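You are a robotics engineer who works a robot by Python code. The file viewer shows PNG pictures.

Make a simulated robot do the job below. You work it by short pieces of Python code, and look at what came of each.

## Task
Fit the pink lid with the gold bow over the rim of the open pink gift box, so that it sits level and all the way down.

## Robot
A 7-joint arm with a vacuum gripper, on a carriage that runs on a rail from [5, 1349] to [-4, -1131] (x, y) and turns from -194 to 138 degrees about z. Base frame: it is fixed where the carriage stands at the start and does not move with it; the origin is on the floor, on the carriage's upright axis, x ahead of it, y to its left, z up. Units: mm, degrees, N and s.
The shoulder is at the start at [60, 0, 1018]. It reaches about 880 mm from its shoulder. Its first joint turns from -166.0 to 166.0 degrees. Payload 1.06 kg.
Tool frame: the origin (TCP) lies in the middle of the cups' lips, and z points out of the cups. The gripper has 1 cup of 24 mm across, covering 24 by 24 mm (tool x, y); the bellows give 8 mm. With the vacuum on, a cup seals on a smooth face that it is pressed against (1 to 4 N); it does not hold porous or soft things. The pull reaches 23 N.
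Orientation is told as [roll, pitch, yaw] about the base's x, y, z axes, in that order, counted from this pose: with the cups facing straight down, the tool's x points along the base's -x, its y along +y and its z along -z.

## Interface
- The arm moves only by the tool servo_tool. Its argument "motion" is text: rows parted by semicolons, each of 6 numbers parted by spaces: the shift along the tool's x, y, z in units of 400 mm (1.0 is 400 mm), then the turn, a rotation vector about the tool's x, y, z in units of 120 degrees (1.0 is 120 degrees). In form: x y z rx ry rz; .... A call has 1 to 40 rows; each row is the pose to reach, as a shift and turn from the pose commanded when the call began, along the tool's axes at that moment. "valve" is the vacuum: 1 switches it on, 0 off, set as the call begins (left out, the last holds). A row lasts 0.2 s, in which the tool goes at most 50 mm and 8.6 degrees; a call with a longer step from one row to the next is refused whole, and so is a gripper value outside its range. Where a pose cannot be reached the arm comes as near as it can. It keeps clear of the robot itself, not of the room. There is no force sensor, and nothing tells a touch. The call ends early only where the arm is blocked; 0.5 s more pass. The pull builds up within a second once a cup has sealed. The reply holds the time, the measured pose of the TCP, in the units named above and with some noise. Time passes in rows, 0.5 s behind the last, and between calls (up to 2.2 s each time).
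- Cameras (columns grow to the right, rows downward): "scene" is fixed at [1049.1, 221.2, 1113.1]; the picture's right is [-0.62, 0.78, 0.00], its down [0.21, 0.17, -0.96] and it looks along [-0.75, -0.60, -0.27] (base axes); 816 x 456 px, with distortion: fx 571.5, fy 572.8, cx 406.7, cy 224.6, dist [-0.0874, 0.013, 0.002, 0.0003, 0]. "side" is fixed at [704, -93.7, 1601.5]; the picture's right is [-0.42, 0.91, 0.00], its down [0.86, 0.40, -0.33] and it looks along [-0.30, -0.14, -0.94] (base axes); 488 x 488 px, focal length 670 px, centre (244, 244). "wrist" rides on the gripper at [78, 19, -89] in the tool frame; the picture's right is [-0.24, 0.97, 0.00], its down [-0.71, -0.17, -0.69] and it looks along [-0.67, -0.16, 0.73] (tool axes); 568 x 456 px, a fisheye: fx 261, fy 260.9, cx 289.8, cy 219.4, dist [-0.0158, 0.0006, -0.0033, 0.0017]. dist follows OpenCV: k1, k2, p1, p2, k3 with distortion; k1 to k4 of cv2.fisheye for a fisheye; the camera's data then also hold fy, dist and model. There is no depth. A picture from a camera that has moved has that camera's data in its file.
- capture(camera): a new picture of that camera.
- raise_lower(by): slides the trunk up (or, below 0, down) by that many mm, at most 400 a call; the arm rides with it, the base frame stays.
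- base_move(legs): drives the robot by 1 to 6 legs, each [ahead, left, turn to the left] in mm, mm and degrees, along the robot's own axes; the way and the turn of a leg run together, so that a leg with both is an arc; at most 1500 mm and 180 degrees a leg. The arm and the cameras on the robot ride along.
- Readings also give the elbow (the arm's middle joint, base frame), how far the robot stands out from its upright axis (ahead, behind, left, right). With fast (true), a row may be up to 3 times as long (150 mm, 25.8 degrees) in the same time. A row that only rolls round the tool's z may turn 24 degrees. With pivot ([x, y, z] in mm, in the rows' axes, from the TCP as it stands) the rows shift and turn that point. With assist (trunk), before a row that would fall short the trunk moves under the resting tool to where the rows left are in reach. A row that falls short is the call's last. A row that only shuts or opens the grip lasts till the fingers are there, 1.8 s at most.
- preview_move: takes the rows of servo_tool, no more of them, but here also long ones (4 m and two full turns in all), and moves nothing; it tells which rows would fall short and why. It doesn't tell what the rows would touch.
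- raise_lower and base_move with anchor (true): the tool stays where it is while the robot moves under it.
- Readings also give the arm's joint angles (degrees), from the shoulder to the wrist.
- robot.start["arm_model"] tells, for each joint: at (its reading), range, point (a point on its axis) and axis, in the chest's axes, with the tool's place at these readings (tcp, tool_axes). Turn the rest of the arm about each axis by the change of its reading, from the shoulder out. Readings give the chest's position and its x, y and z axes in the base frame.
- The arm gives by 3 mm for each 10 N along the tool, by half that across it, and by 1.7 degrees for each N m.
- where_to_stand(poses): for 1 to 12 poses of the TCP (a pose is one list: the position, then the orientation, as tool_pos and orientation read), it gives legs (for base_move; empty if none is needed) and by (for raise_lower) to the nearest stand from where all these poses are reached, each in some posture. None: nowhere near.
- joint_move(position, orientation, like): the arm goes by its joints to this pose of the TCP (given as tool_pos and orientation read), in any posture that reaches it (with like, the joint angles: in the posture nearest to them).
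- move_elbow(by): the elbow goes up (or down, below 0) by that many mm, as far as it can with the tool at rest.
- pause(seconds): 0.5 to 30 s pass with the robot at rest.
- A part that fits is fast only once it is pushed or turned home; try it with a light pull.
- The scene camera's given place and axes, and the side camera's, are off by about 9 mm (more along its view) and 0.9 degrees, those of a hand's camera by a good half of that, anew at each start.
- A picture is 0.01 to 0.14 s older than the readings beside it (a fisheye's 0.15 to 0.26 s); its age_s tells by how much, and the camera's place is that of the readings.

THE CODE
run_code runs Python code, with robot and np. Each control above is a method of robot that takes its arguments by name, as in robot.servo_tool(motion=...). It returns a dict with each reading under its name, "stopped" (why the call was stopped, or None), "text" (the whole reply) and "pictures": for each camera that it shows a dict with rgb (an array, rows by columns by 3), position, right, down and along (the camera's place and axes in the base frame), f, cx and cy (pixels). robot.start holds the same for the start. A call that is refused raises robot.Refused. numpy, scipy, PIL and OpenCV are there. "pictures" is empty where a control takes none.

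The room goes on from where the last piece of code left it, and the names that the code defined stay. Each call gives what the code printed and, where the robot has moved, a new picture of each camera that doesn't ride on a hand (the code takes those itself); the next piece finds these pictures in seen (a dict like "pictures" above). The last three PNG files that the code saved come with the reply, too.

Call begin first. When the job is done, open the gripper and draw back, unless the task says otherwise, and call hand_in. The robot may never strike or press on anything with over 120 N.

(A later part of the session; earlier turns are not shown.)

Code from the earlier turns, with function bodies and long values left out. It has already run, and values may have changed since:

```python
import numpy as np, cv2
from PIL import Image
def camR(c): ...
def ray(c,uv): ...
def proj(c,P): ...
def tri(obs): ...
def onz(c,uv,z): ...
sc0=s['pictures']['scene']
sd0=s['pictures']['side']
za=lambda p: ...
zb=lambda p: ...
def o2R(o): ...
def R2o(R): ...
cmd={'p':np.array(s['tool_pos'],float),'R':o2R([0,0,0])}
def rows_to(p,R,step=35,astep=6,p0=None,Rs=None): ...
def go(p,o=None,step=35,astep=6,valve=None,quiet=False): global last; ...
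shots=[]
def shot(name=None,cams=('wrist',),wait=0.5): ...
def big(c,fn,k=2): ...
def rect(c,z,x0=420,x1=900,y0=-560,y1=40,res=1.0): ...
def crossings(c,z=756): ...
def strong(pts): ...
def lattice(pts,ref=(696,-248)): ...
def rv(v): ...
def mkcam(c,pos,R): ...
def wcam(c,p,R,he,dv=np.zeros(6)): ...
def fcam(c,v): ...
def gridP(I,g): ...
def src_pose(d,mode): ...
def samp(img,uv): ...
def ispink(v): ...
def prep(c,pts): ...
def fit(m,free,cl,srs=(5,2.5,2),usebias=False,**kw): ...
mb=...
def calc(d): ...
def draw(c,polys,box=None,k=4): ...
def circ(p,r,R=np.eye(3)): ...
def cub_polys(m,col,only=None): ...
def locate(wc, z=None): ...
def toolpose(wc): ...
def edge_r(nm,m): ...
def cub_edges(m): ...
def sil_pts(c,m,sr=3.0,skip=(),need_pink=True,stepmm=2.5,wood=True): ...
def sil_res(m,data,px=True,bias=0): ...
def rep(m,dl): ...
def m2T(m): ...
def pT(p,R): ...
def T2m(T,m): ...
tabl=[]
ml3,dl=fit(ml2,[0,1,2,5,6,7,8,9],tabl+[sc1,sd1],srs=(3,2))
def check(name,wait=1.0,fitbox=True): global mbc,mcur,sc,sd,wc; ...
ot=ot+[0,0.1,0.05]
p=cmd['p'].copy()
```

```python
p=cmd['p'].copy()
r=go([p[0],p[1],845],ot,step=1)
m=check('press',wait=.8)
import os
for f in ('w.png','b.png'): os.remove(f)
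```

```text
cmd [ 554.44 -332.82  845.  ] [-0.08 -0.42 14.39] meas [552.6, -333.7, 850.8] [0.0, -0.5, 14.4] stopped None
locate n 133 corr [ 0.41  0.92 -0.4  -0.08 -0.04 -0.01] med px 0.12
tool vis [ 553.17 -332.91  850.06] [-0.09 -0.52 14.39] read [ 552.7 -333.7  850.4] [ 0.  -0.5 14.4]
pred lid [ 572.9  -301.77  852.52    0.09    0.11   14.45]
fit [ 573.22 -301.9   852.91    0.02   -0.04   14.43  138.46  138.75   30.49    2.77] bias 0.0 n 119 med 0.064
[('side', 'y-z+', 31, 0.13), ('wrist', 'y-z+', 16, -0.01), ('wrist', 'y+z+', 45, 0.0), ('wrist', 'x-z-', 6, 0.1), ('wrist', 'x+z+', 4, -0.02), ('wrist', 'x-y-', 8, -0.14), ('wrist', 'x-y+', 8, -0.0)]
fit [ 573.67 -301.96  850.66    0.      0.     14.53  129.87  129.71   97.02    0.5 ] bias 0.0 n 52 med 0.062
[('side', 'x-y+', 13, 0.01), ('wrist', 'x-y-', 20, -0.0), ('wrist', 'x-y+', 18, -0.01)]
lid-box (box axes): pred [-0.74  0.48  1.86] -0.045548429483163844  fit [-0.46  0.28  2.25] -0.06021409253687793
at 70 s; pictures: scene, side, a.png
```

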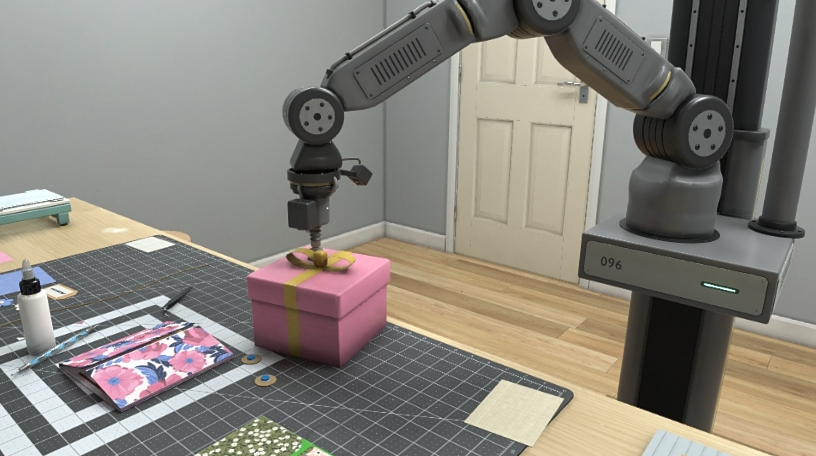

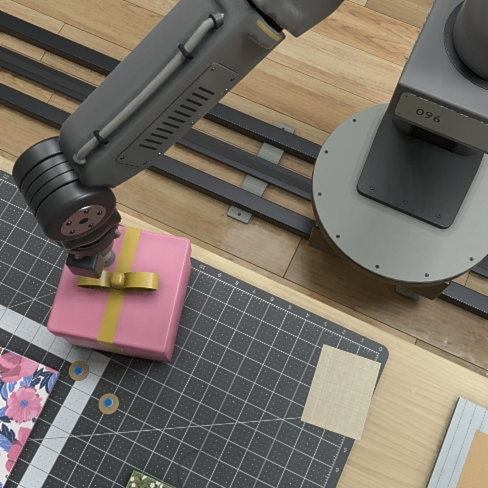

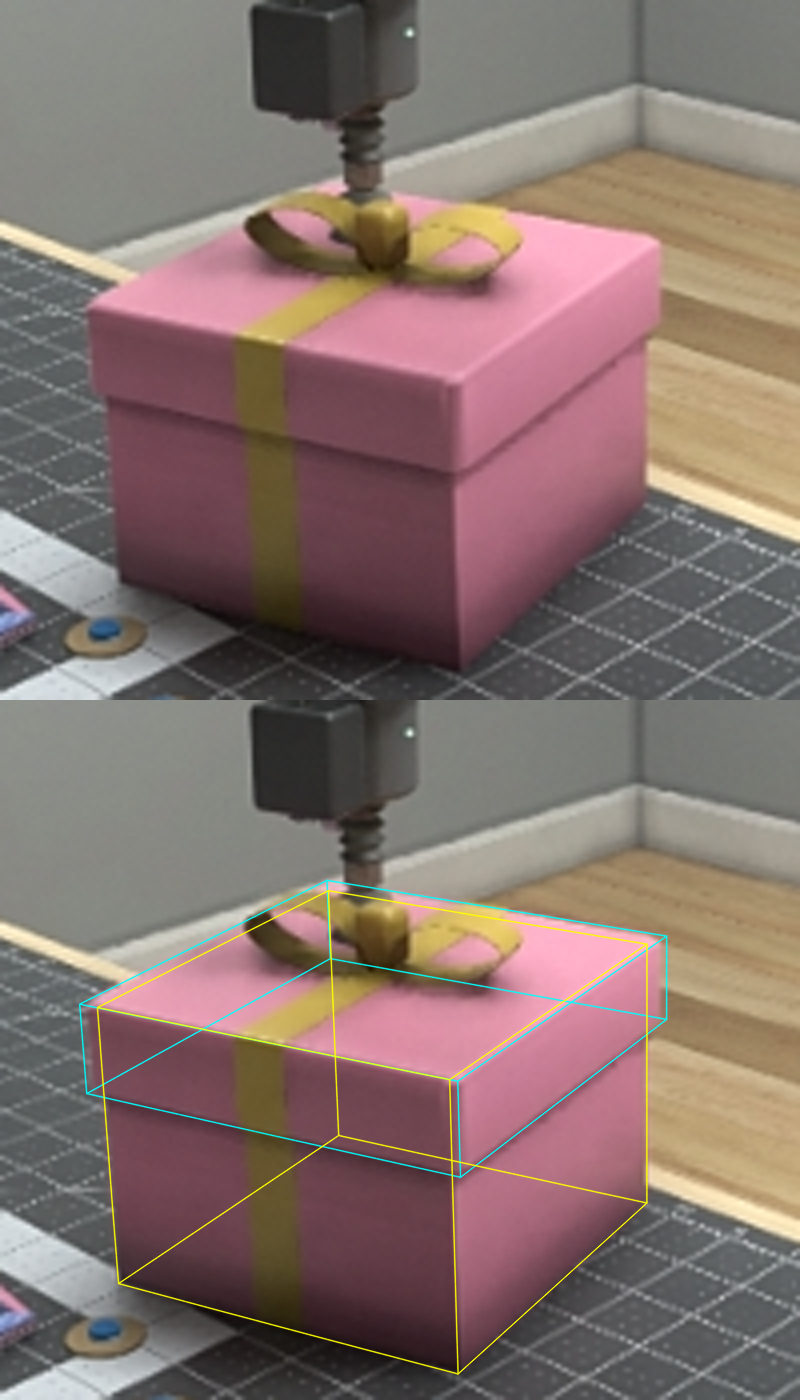

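```python
r=go([p[0],p[1],842],ot,step=1)
m=check('press2',wait=.8)
for f in ('w.png','b.png','a.png'): os.remove(f)
```

```text
cmd [ 554.44 -332.82  842.  ] [-0.08 -0.42 14.39] meas [553.3, -333.3, 848.1] [0.0, -0.6, 14.4] stopped None
locate n 137 corr [-0.63  1.09  0.78 -0.14  0.02 -0.01] med px 0.11
tool vis [ 553.74 -333.53  847.95] [-0.13 -0.55 14.39] read [ 554.4 -334.4  847.2] [ 0.  -0.6 14.4]
pred lid [ 573.46 -302.38  850.41    0.05    0.08   14.45]
fit [ 573.73 -302.41  852.54   -0.09   -0.05   14.4   138.46  138.75   30.49    2.77] bias 0.0 n 120 med 0.082
[('scene', 'y-z+', 4, 0.04), ('side', 'y-z+', 35, 0.15), ('wrist', 'y-z+', 14, -0.0), ('wrist', 'y+z+', 44, -0.0), ('wrist', 'x-z-', 6, 0.13), ('wrist', 'x-y-', 8, -0.13), ('wrist', 'x-y+', 8, 0.0)]
fit [ 573.83 -302.12  850.66    0.      0.     14.54  129.87  129.71   97.02    0.5 ] bias -0.0 n 54 med 0.074
[('side', 'x-y+', 13, -0.01), ('wrist', 'x-y-', 22, -0.01), ('wrist', 'x-y+', 18, 0.01)]
lid-box (box axes): pred [-0.35 -0.25 -0.25] -0.03984064784840946  fit [-0.1  -0.35  1.88] -0.09422970472775916
at 72 s; pictures: scene, side
```

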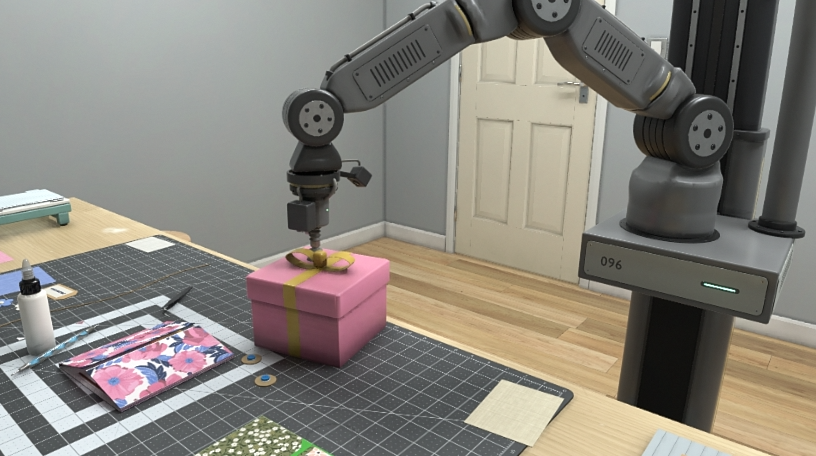

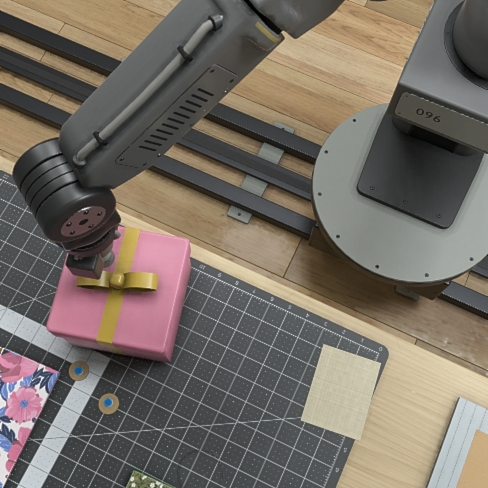

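```python
go([p[0],p[1],848],ot,step=2,valve=0)
robot.pause(seconds=1.5)
go([p[0],p[1],862],ot,step=2)
d=shot('rel',('wrist','scene','side'),wait=.6);sc,sd,wc=calc(d);wc,_=locate(wc)
mr,dl=fit(mcur,[0,1,2,3,4,5],[sc,sd,wc],srs=(4,2))
if mr[2]<856:
    go([p[0],p[1],930],ot,step=12)
    fin=[]
    for pp,oo in (([560,-310,930],[0,0,14]),([570,-250,930],[0,0,-60]),([470,-240,990],[0,0,0])):
        go(pp,oo)
        d=shot('fin',('wrist','scene','side'),wait=.8);sc,sd,wc=calc(d);wc,_=locate(wc);fin.append(wc)
    mf,dl=fit(mr,[0,1,2,3,4,5],fin+[sc,sd],srs=(3,2));rep(mf,dl)
    mbf,db=fit(mb,[0,1,5],fin+[sc,sd],srs=(3,2),skip=('z+','z-'))
    print('lid-box',mf[:3]-mbf[:3],mf[5]-mbf[5])
    Image.fromarray(draw(sc,[],(225,215,425,385),5)).save('a.png')
    Image.fromarray(np.hstack([c['rgb'] for c in fin])).save('w.png')
    Image.fromarray(np.hstack([sd0['rgb'],sd['rgb']])).save('b.png')
```

```text
cmd [ 554.44 -332.82  848.  ] [-0.08 -0.42 14.39] meas [554.2, -334.5, 849.9] [-0.2, -0.7, 14.4] stopped None
cmd [ 554.44 -332.82  862.  ] [-0.08 -0.42 14.39] meas [553.9, -331.4, 863.5] [-0.2, -0.7, 14.4] stopped None
locate n 142 corr [-0.44 -0.65 -0.17 -0.06  0.11 -0.01] med px 0.11
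fit [ 573.52 -302.06  854.32   -0.02    0.04   14.46  138.46  138.75   30.49    2.77] bias 0.0 n 133 med 0.093
cmd [ 554.44 -332.82  930.  ] [-0.08 -0.42 14.39] meas [553.7, -333.0, 931.0] [-0.1, -0.6, 14.4] stopped None
cmd [ 560. -310.  930.] [ 0.  0. 14.] meas [558.5, -310.6, 930.3] [0.0, 0.1, 13.9] stopped None
locate n 186 corr [ 0.24 -0.05  1.27  0.12  0.    0.01] med px 0.13
cmd [ 570. -250.  930.] [  0.   0. -60.] meas [569.2, -249.7, 931.2] [0.0, 0.0, -60.1] stopped None
locate n 91 corr [ 0.48 -0.95 -0.32  0.02  0.01  0.06] med px 0.08
cmd [ 470. -240.  990.] [0. 0. 0.] meas [469.4, -240.3, 989.1] [-0.3, 0.0, 0.1] stopped None
locate n 170 corr [ 0.15  0.14  0.93 -0.04 -0.08  0.11] med px 0.11
fit [ 573.13 -302.01  854.6     0.11    0.09   14.5   138.46  138.75   30.49    2.77] bias 0.0 n 326 med 0.162
[('wrist', 'y-z+', 28, 0.12), ('wrist', 'y+z+', 50, 0.08), ('wrist', 'x-z-', 10, 0.07), ('wrist', 'x+z+', 20, -0.16), ('wrist', 'x-y-', 8, -0.18), ('wrist', 'x-y+', 8, -0.17), ('wrist', 'y-z+', 30, -0.17), ('wrist', 'x-z+', 21, -0.07), ('wrist', 'x+z+', 13, 0.42), ('wrist', 'x+y+', 8, -0.16), ('wrist', 'y-z+', 23, -0.0), ('wrist', 'y+z-', 9, 0.08), ('wrist', 'x-z-', 6, 0.07), ('wrist', 'x+z+', 10, -0.2), ('wrist', 'x-y-', 8, -0.1), ('wrist', 'x+y+', 8, 0.43), ('scene', 'y-z+', 3, -0.04), ('side', 'y-z+', 50, 0.16), ('side', 'x-z+', 12, 0.28)]
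fit [ 573.7  -301.92  850.66    0.      0.     14.57  129.87  129.71   97.02    0.5 ] bias 0.0 n 125 med 0.134
lid-box [-0.56 -0.09  3.94] -0.07082385881315822
at 87 s; pictures: scene, side, a.png, w.png, b.png
```

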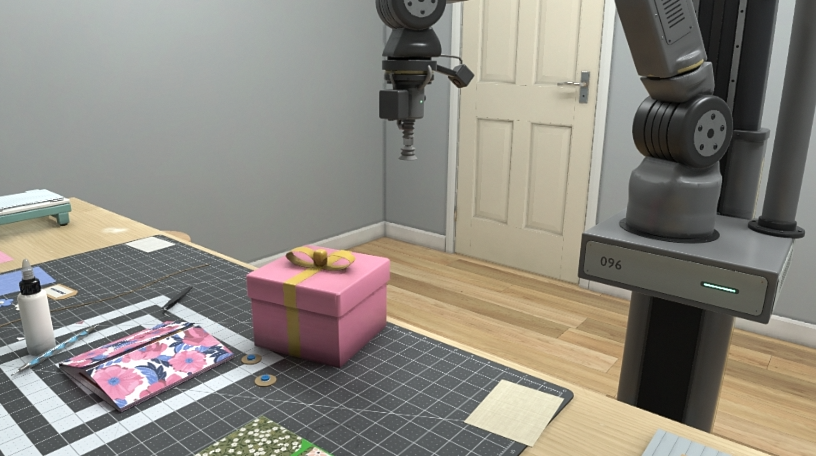

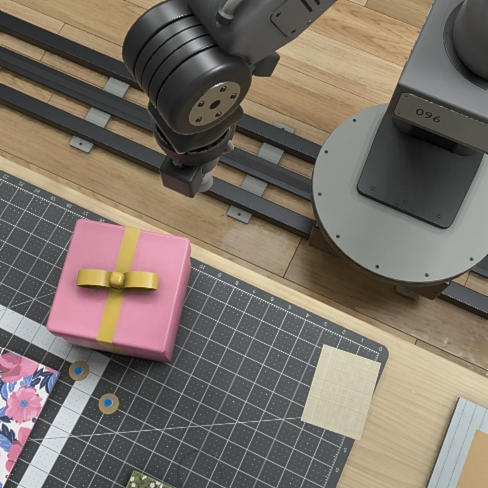

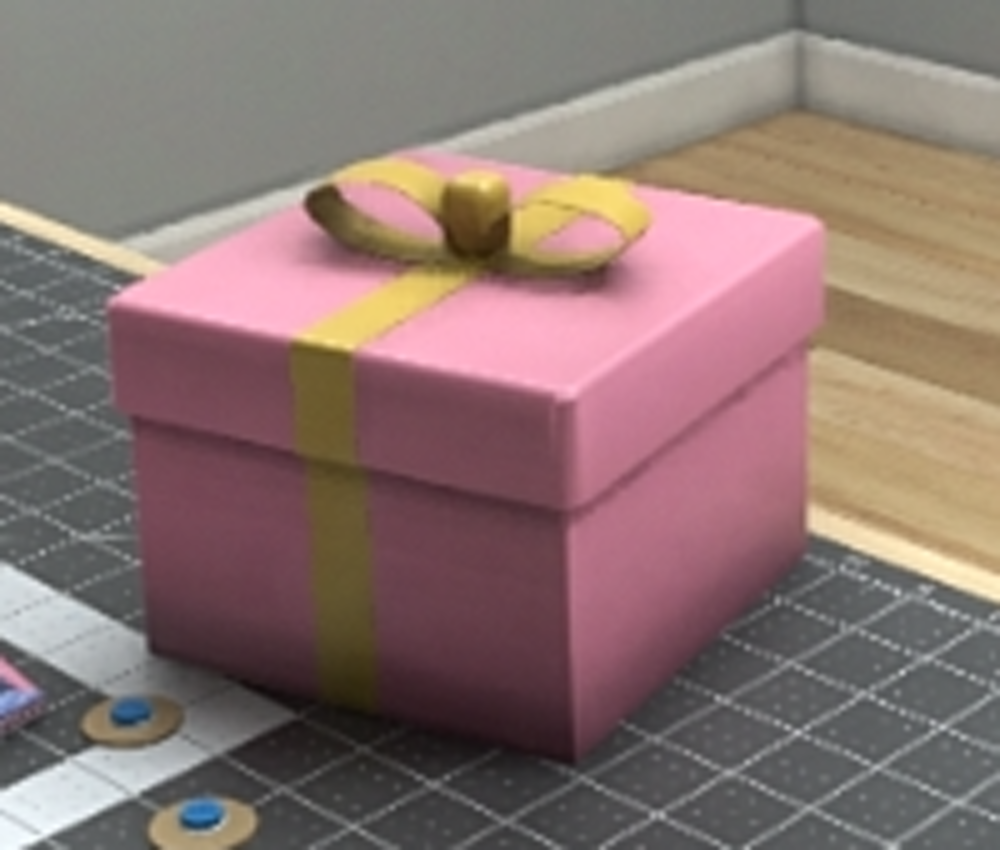

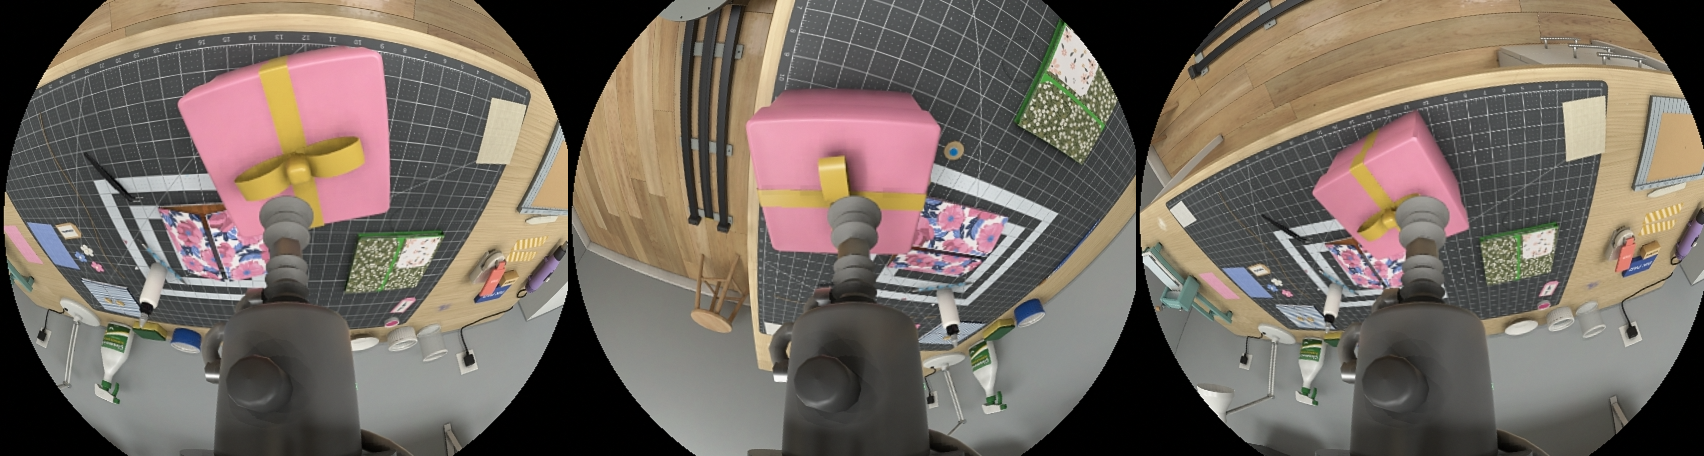

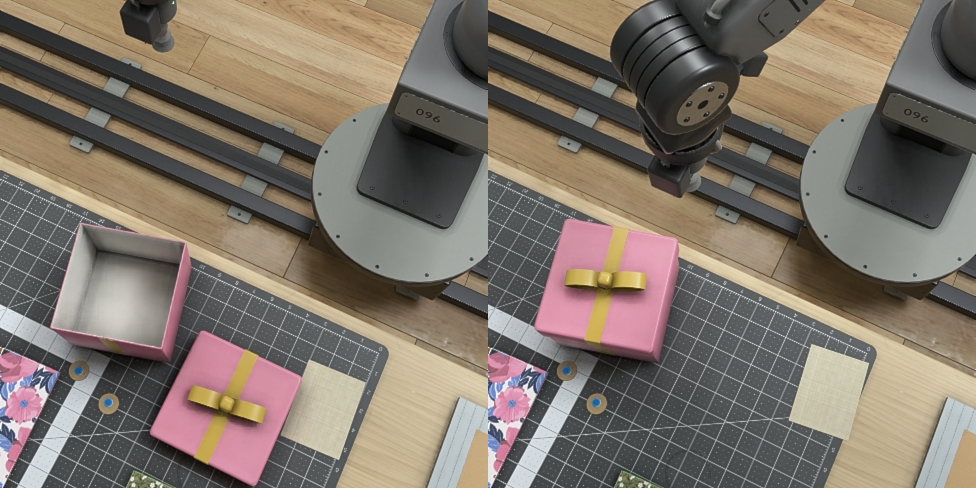

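```python
for c in tabl[2:]:
    dd=[q for q in shots if q['name']==c['name']][0]
    print(c['name'],'cmd z',dd['cp'][2],'tool z',toolpose(c)[0][2].round(2),end=' ')
    _=fit(ml3,[0,1,2,5],[c],srs=(2,))
# lid's height from the fixed scene camera alone: picture shift against the released state
def gray(d): return cv2.cvtColor(d['scene']['rgb'],cv2.COLOR_RGB2GRAY).astype(np.float32)
ref=gray(shots[-1]);mask=np.zeros(ref.shape,np.uint8);mask[262:285,335:392]=255;mask[274:300,250:340]=255
for dd in shots:
    if dd['name'] in('in853','in849','press','press2','rel','fin'):
        cc,Wm=cv2.findTransformECC(ref,gray(dd),np.eye(2,3,dtype=np.float32),cv2.MOTION_TRANSLATION,(3,100,1e-6),mask,1)
        k=(proj(sc,mf[:3]-[0,0,1])-proj(sc,mf[:3]))[0,1]
        print(dd['name'],'lid lower than now by mm',round(Wm[1,2]/k,2),'tool lag',round(dd['p'][2]-dd['cp'][2],1))
```

```text
hover2 cmd z 815.0 tool z 816.54 fit [ 571.11 -100.82  784.18    0.      0.     13.77  138.46  138.75   30.49    2.77] bias 0.0 n 157 med 0.118
pre cmd z 790.0 tool z 791.52 fit [ 571.13 -100.72  784.02    0.      0.     13.77  138.46  138.75   30.49    2.77] bias 0.0 n 147 med 0.093
grip cmd z 779.5 tool z 781.96 fit [ 571.32 -100.63  784.02    0.      0.     13.71  138.46  138.75   30.49    2.77] bias 0.0 n 142 med 0.119
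grip2 cmd z 777.5 tool z 780.83 fit [ 571.33 -100.62  783.96    0.      0.     13.74  138.46  138.75   30.49    2.77] bias 0.0 n 139 med 0.135
in853 lid lower than now by mm -0.91 tool lag 0.3
in849 lid lower than now by mm 0.3 tool lag 3.1
press lid lower than now by mm 1.41 tool lag 5.4
press2 lid lower than now by mm 1.8 tool lag 5.2
rel lid lower than now by mm 0.09 tool lag 1.3
fin lid lower than now by mm -0.01 tool lag 0.1
fin lid lower than now by mm -0.13 tool lag 1.5
fin lid lower than now by mm -0.0 tool lag -1.0
at 87 s; pictures: none, as the robot has not moved
```

```python
def sink(dd,parts=((300,304,0,0),)):
    out=[]
    for (y0,y1,x0,x1) in ((266,308,243,262),(284,322,326,352),(252,290,376,396)):
        mk=np.zeros(ref.shape,np.uint8);mk[y0:y1,x0:x1]=255
        cc,Wm=cv2.findTransformECC(ref,gray(dd),np.eye(2,3,dtype=np.float32),cv2.MOTION_TRANSLATION,(3,100,1e-6),mk,1)
        out.append(Wm[1,2]/k)
    return np.array(out)
for dd in shots:
    if dd['name'] in('in853','in849','press','press2','rel'): print(dd['name'],sink(dd))
q=mf[:2]+rv([0,0,mf[5]])[:2,:2]@np.array([28,24.]);print(q)
go([q[0]+.7,q[1]+.3,930],[0,0,14.5])
go([q[0]+.7,q[1]+.3,885],step=15)
d=shot('h3',('wrist','scene','side'),wait=.6);sc,sd,wc=calc(d);wc,_=locate(wc)
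print(sink(d))
pl=[(circ([d['p'][0],d['p'][1],mf[2]],12),(0,0,255))]+cub_polys(mf,(0,255,255))
Image.fromarray(np.hstack([draw(sc,pl,(225,170,425,375),4),draw(wc,pl,(60,0,470,410),2)])).save('a.png')
```

```text
in853 [-0.78 -1.   -0.42]
in849 [0.16 0.33 0.08]
press [0.78 1.43 0.87]
press2 [0.88 1.89 1.03]
rel [-0.02  0.08 -0.02]
[ 594.23 -271.76]
cmd [ 594.93 -271.46  930.  ] [ 0.   0.  14.5] meas [595.0, -272.7, 931.8] [-0.1, 0.2, 14.5] stopped None
cmd [ 594.93 -271.46  885.  ] [ 0.   0.  14.5] meas [595.0, -272.6, 887.8] [-0.2, 0.1, 14.4] stopped None
locate n 152 corr [-0.36  0.1  -0.52 -0.01  0.09  0.09] med px 0.1
[-0.19  0.1  -0.04]
at 90 s; pictures: scene, side, a.png
```

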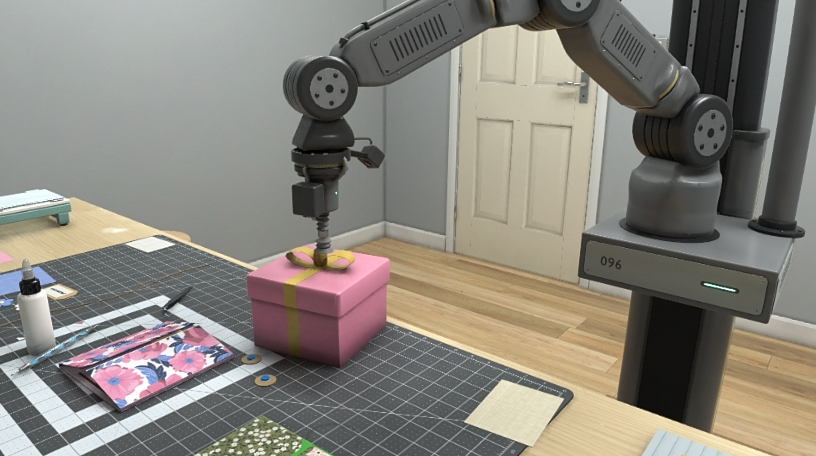

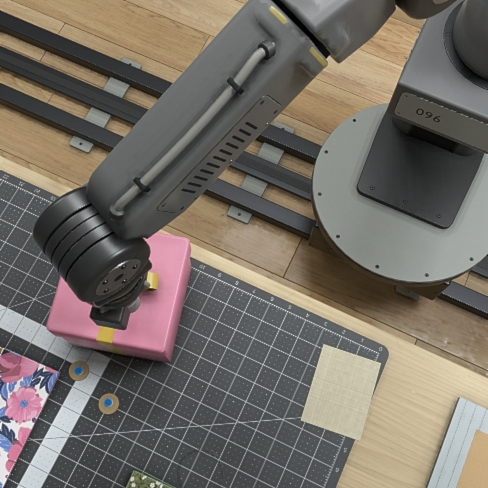

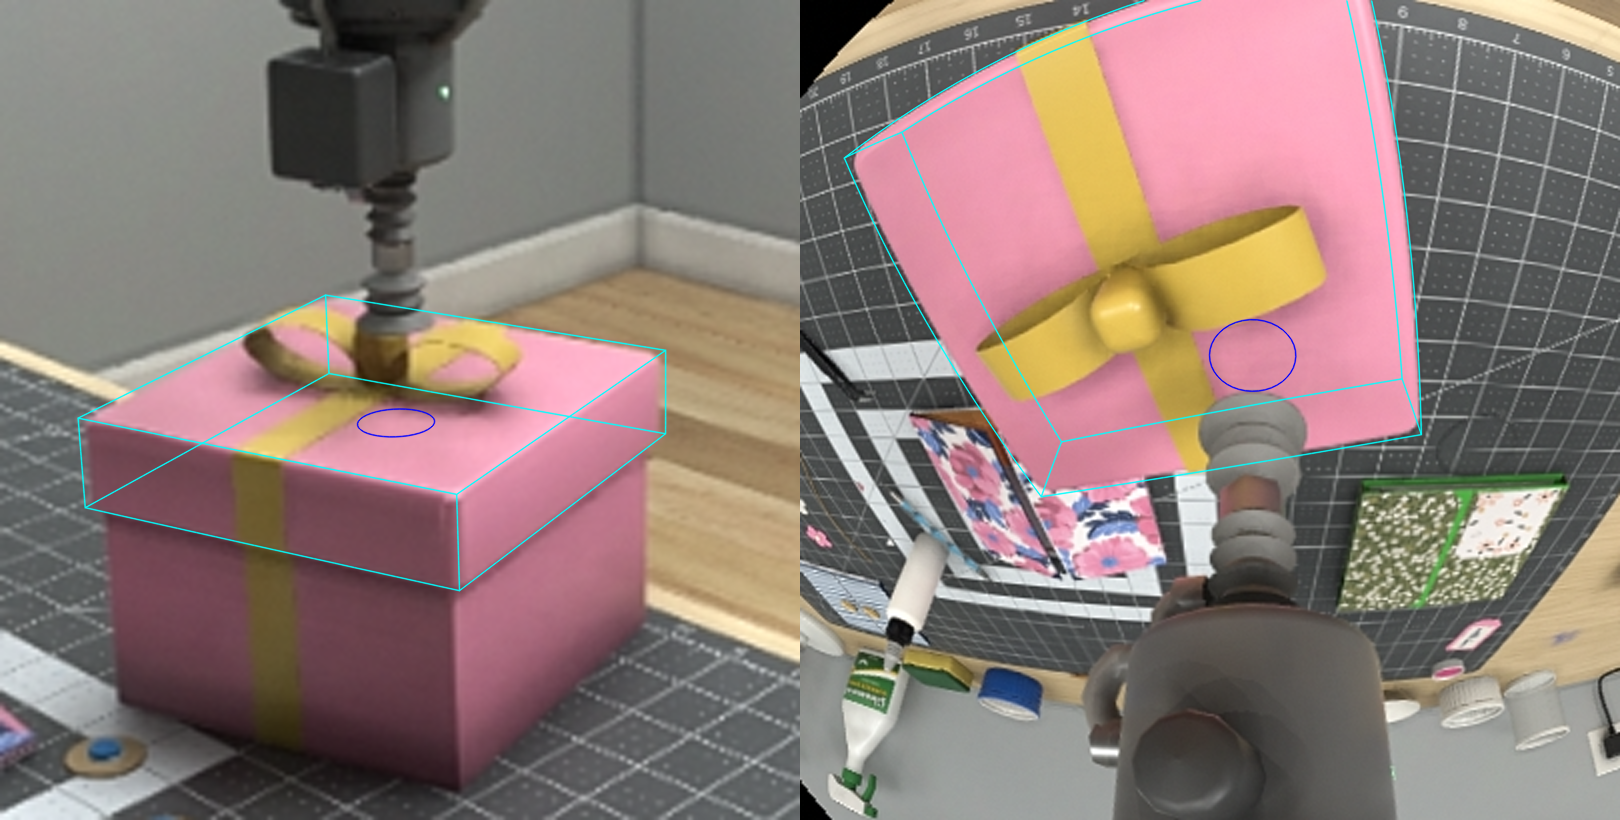

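```python
p=cmd['p'].copy()+[0,.8,0]
go([p[0],p[1],857],step=6)
mc=mf.copy()
for z in (852,849,846,843,840,837):
    r=go([p[0],p[1],z],step=1,quiet=True)
    d=shot('p%d'%z,('wrist','scene','side'),wait=.5);sc,sd,wc=calc(d);wc,_=locate(wc)
    tz=toolpose(wc)[0][2]
    mc,_=fit(mc,[0,1,2,3,4,5],[sc,sd,wc],srs=(3,2))
    print('== cmd',z,'tool',tz.round(2),'lag',(tz-z).round(2),'bellows',(mc[2]-tz).round(2),'sink',sink(d))
    if r['stopped'] or tz-z>10.5: break
Image.fromarray(draw(sc,[],(225,200,425,385),5)).save('a.png')
if not r['stopped']:
    go([p[0],p[1],866],step=2)
    d=shot('rel2',('wrist','scene','side'),wait=.8);sc,sd,wc=calc(d);wc,_=locate(wc)
    mc,_=fit(mc,[0,1,2,3,4,5],[sc,sd,wc],srs=(4,2));print('sink',sink(d))
```

```text
cmd [ 594.93 -270.66  857.  ] [ 0.   0.  14.5] meas [593.7, -270.9, 857.6] [-0.2, 0.1, 14.4] stopped None
locate n 121 corr [ 0.14 -0.06  1.47 -0.01  0.04  0.09] med px 0.1
fit [ 573.09 -301.91  854.33    0.06   -0.01   14.41  138.46  138.75   30.49    2.77] bias 0.0 n 135 med 0.116
== cmd 852 tool 853.82 lag 1.82 bellows 0.51 sink [-0.19  0.14 -0.03]
locate n 112 corr [ 0.76 -0.11  0.48 -0.02  0.    0.09] med px 0.1
fit [ 572.99 -301.87  854.3     0.     -0.06   14.43  138.46  138.75   30.49    2.77] bias 0.0 n 135 med 0.103
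== cmd 849 tool 850.98 lag 1.98 bellows 3.33 sink [-0.17  0.15 -0.03]
locate n 111 corr [ 0.28 -0.02  0.46  0.    0.01  0.06] med px 0.1
fit [ 573.18 -301.75  854.31   -0.04   -0.08   14.41  138.46  138.75   30.49    2.77] bias 0.0 n 133 med 0.124
== cmd 846 tool 848.74 lag 2.74 bellows 5.57 sink [-0.13  0.31  0.05]
locate n 108 corr [ 0.49  0.02  0.58 -0.01  0.03  0.08] med px 0.13
fit [ 573.21 -301.47  853.52   -0.09   -0.12   14.36  138.46  138.75   30.49    2.77] bias 0.0 n 132 med 0.115
== cmd 843 tool 845.64 lag 2.64 bellows 7.88 sink [0.22 1.21 0.45]
locate n 105 corr [-0.03  0.71 -0.26 -0.03  0.    0.08] med px 0.12
fit [ 573.17 -301.48  853.03   -0.     -0.01   14.36  138.46  138.75   30.49    2.77] bias 0.0 n 133 med 0.12
== cmd 840 tool 843.84 lag 3.84 bellows 9.2 sink [0.67 1.77 0.93]
locate n 103 corr [-0.13 -0.65 -0.17 -0.01  0.   -0.02] med px 0.1
fit [ 573.12 -301.52  852.51   -0.03   -0.07   14.35  138.46  138.75   30.49    2.77] bias 0.0 n 138 med 0.1
== cmd 837 tool 843.03 lag 6.03 bellows 9.49 sink [0.88 2.54 1.43]
cmd [ 594.93 -270.66  866.  ] [ 0.   0.  14.5] meas [593.7, -269.9, 865.8] [-0.2, 0.1, 14.5] stopped None
locate n 136 corr [ 0.37 -1.27  1.31 -0.01  0.04 -0.01] med px 0.1
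fit [ 573.19 -301.55  854.27   -0.03   -0.03   14.32  138.46  138.75   30.49    2.77] bias 0.0 n 153 med 0.114
sink [-0.14  0.29  0.17]
at 104 s; pictures: scene, side, a.png
```

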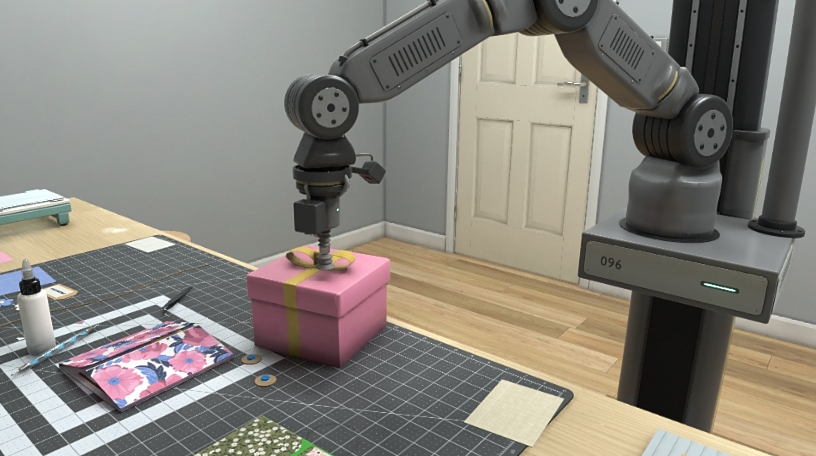

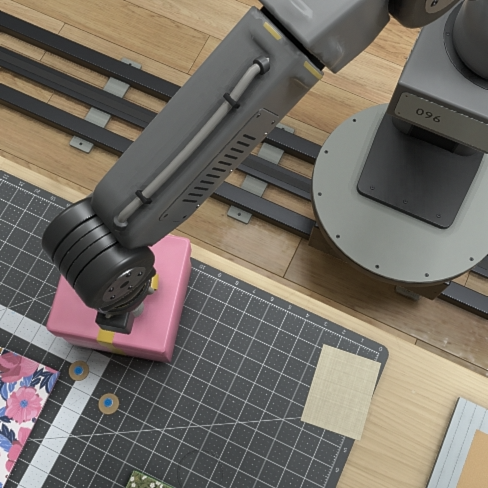

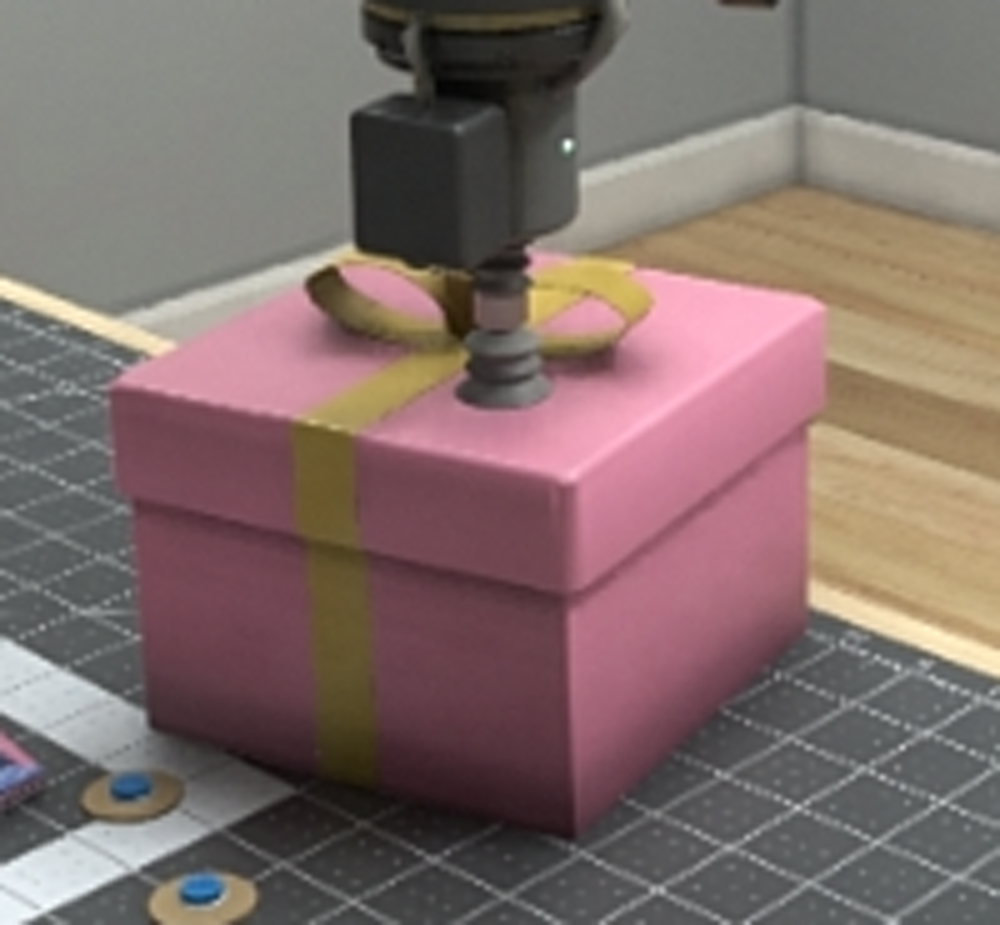

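```python
go([p[0],p[1],846],step=3)
for z in (838,835,832.5,830):
    r=go([p[0],p[1],z],step=1,quiet=True)
    d=shot('pp%d'%z,('wrist','scene','side'),wait=.5);sc,sd,wc=calc(d);wc,_=locate(wc)
    tz=toolpose(wc)[0][2]
    mc,_=fit(mc,[0,1,2,3,4,5],[sc,sd,wc],srs=(4,2))
    print('== cmd',z,'tool',tz.round(2),'lag',(tz-z).round(2),'bellows',(mc[2]-tz).round(2),'sink',sink(d))
    if r['stopped'] or tz-z>11.5 or mc[2]<850.5: break
A=draw(sc,[],(225,200,425,385),4)
if not r['stopped']:
    go([p[0],p[1],866],step=2)
    d=shot('rel3',('wrist','scene','side'),wait=.8);sc,sd,wc=calc(d);wc,_=locate(wc)
    mc,_=fit(mc,[0,1,2,3,4,5],[sc,sd,wc],srs=(6,3,2));print('sink',sink(d))
else: print(r['text'])
Image.fromarray(np.hstack([A,draw(sc,[],(225,200,425,385),4)])).save('a.png')
```

```text
cmd [ 594.93 -270.66  846.  ] [ 0.   0.  14.5] meas [594.1, -271.0, 848.6] [-0.2, 0.0, 14.5] stopped None
locate n 104 corr [-0.17  0.96  0.91  0.01  0.05 -0.03] med px 0.12
fit [ 573.04 -300.75  852.71   -0.12   -0.09   14.38  138.46  138.75   30.49    2.77] bias 0.0 n 138 med 0.123
== cmd 838 tool 843.45 lag 5.45 bellows 9.26 sink [0.85 2.33 1.25]
locate n 103 corr [-0.17  0.43  0.79 -0.   -0.09 -0.03] med px 0.1
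fit [ 573.12 -300.87  852.18   -0.04   -0.04   14.39  138.46  138.75   30.49    2.77] bias 0.0 n 138 med 0.098
== cmd 835 tool 842.51 lag 7.51 bellows 9.67 sink [1.24 3.07 1.69]
locate n 110 corr [-0.08  0.27  0.84  0.04 -0.05 -0.02] med px 0.09
fit [ 573.17 -301.01  852.02    0.02   -0.01   14.4   138.46  138.75   30.49    2.77] bias 0.0 n 136 med 0.122
== cmd 832.5 tool 842.21 lag 9.71 bellows 9.81 sink [1.46 3.26 1.8 ]
locate n 100 corr [ 0.15  0.84  0.84  0.05 -0.12 -0.05] med px 0.11
fit [ 573.25 -301.11  851.62   -0.01    0.02   14.38  138.46  138.75   30.49    2.77] bias 0.0 n 139 med 0.103
== cmd 830 tool 841.6 lag 11.6 bellows 10.02 sink [1.77 3.78 2.13]
cmd [ 594.93 -270.66  866.  ] [ 0.   0.  14.5] meas [593.6, -270.1, 866.1] [0.1, 0.1, 14.5] stopped None
locate n 126 corr [ 0.37  0.15  0.45 -0.1  -0.02 -0.02] med px 0.11
fit [ 573.09 -301.31  854.31    0.07    0.04   14.34  138.46  138.75   30.49    2.77] bias 0.0 n 149 med 0.094
sink [-0.11  0.34  0.06]
at 116 s; pictures: scene, side, a.png
```

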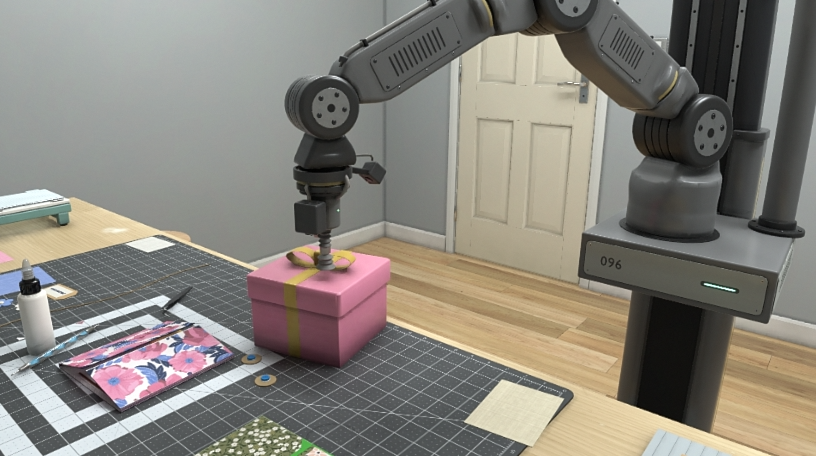

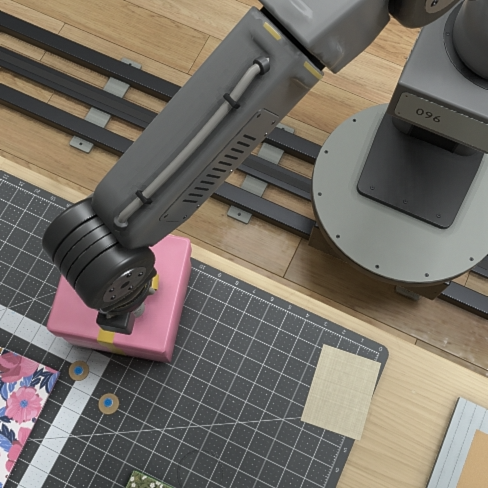

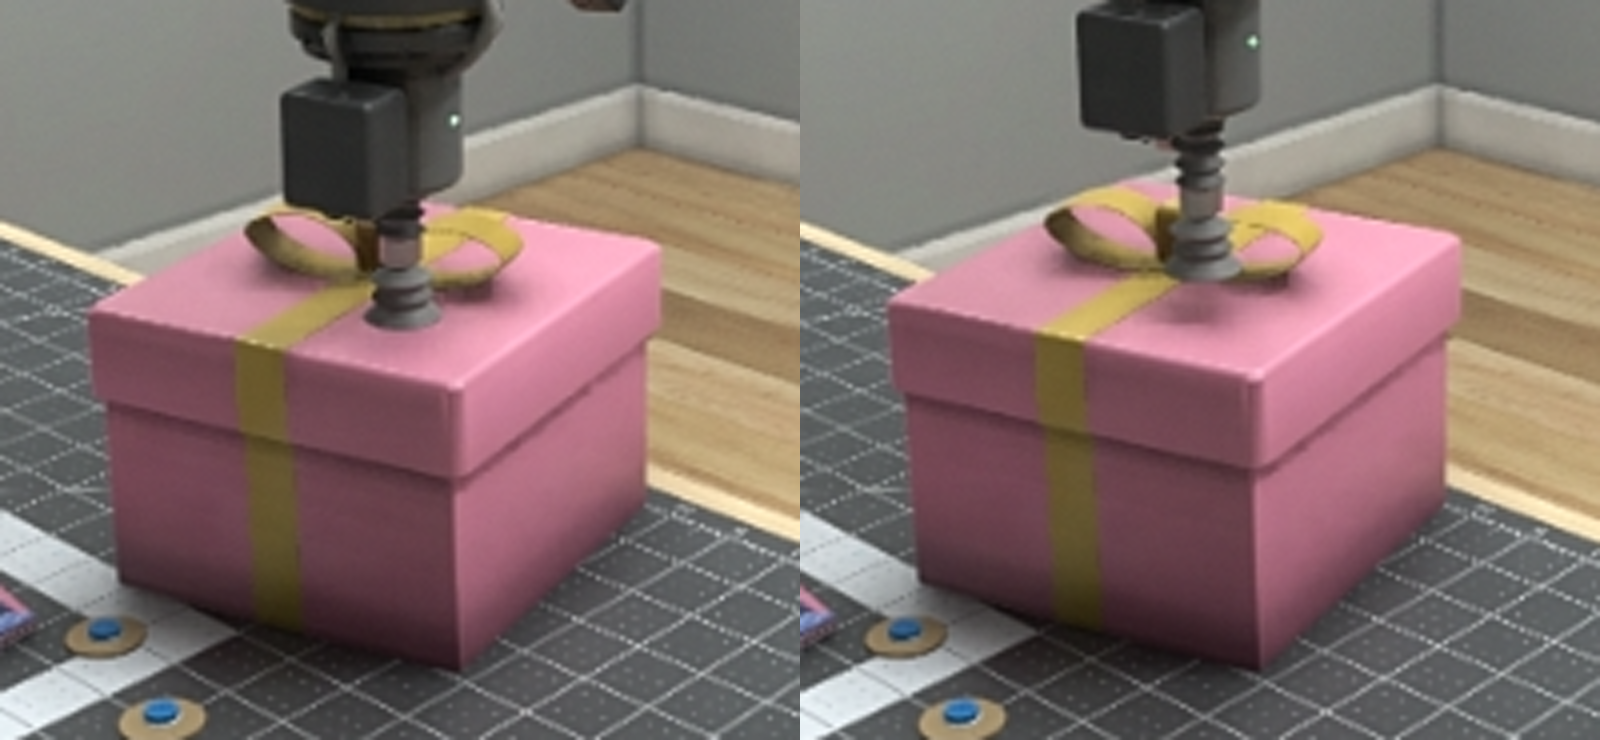

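```python
go([p[0],p[1],940],step=15,valve=0)
go([470,-240,990],[0,0,0])
d=shot('end',('wrist','scene','side'),wait=2);sc,sd,wc=calc(d);wc,_=locate(wc)
me,dl=fit(mc,[0,1,2,3,4,5],[sc,sd,wc],srs=(3,2))
mbf,db=fit(mb,[0,1,5],[sc,sd,wc],srs=(3,2),skip=('z+','z-'))
print('lid-box',me[:3]-mbf[:3],me[3:6]-mbf[3:6],'sink',sink(d))
Image.fromarray(np.vstack([sc0['rgb'],sc['rgb']])).save('a.png')
big(wc,'w.png')
```

```text
cmd [ 594.93 -270.66  940.  ] [ 0.   0.  14.5] meas [593.6, -270.6, 940.3] [0.1, 0.1, 14.5] stopped None
cmd [ 470. -240.  990.] [0. 0. 0.] meas [470.5, -240.0, 990.2] [-0.2, -0.1, 0.1] stopped None
locate n 155 corr [-0.64  1.25  1.04 -0.03 -0.28  0.07] med px 0.11
fit [ 572.76 -301.44  854.54   -0.24   -0.37   14.57  138.46  138.75   30.49    2.77] bias 0.0 n 131 med 0.106
fit [ 573.47 -301.93  850.66    0.      0.     14.9   129.87  129.71   97.02    0.5 ] bias -0.0 n 61 med 0.074
lid-box [-0.7   0.49  3.88] [-0.24 -0.37 -0.33] sink [0.15 0.36 0.18]
at 121 s; pictures: scene, side, a.png, w.png
```

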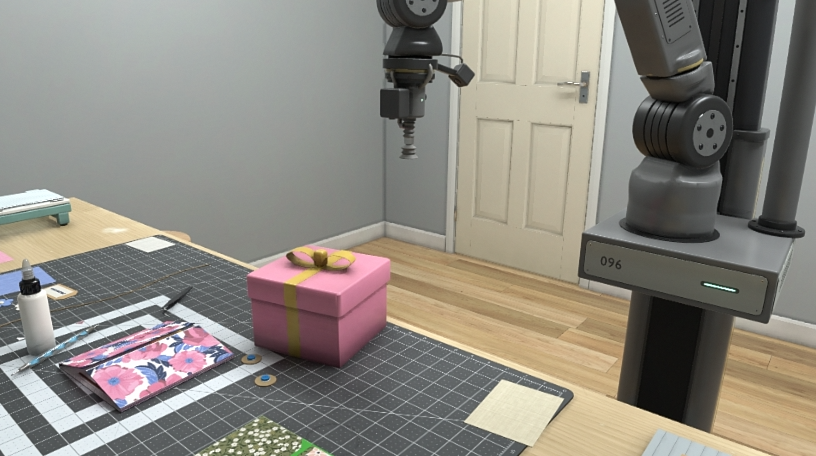

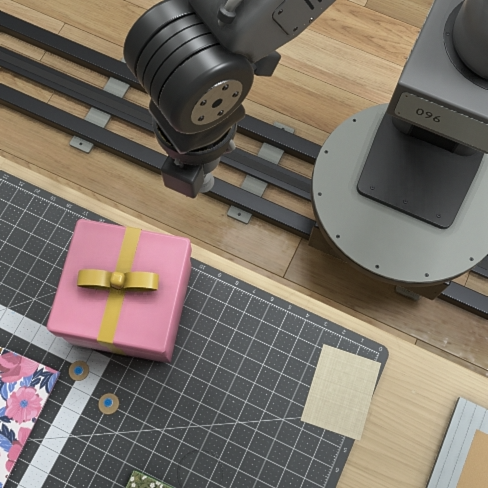

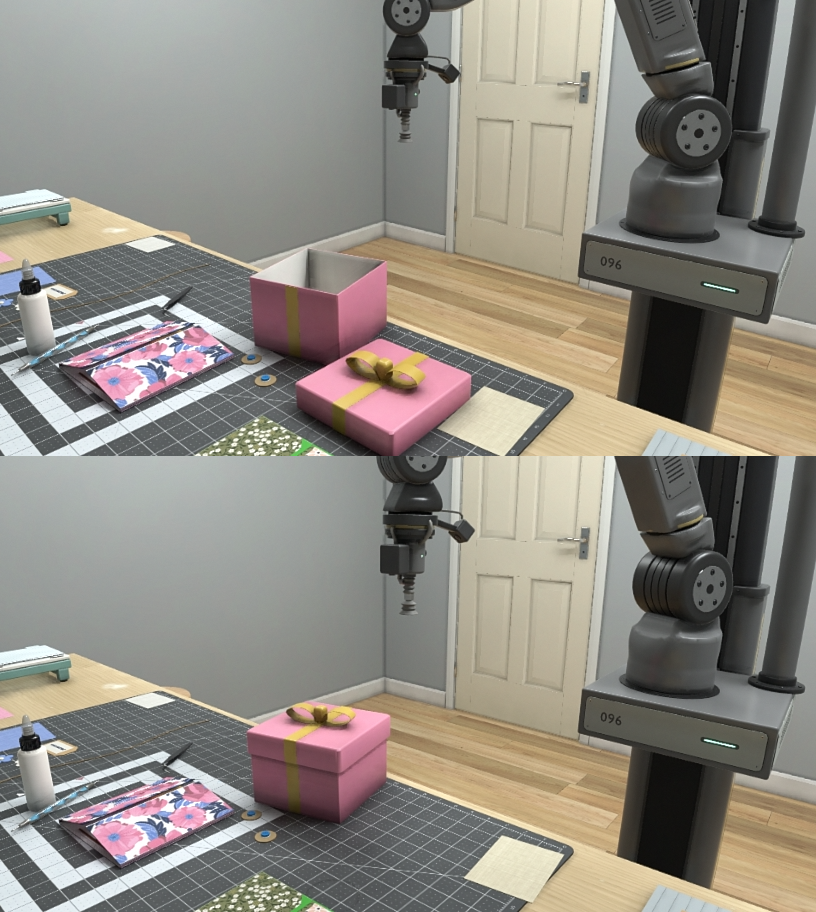

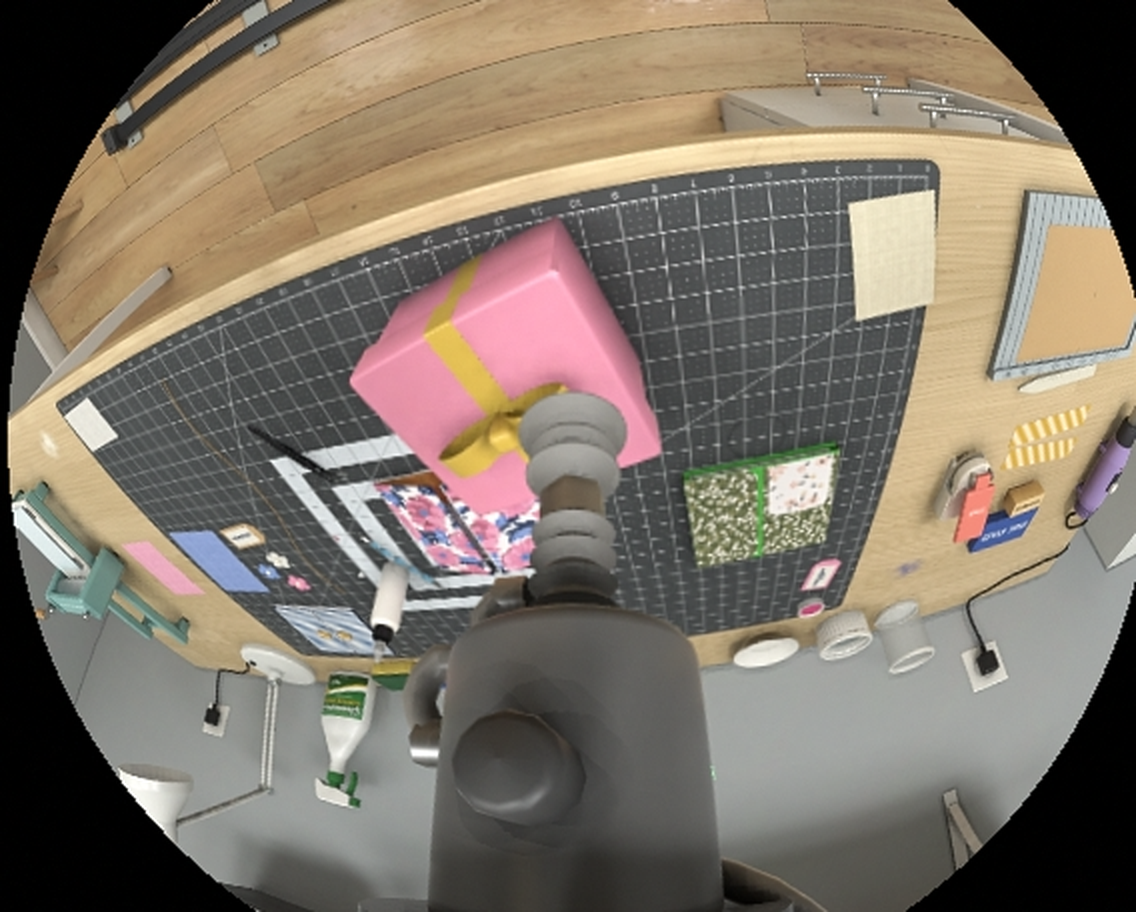

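Request:
hand_in()

```text
Handed in.
```

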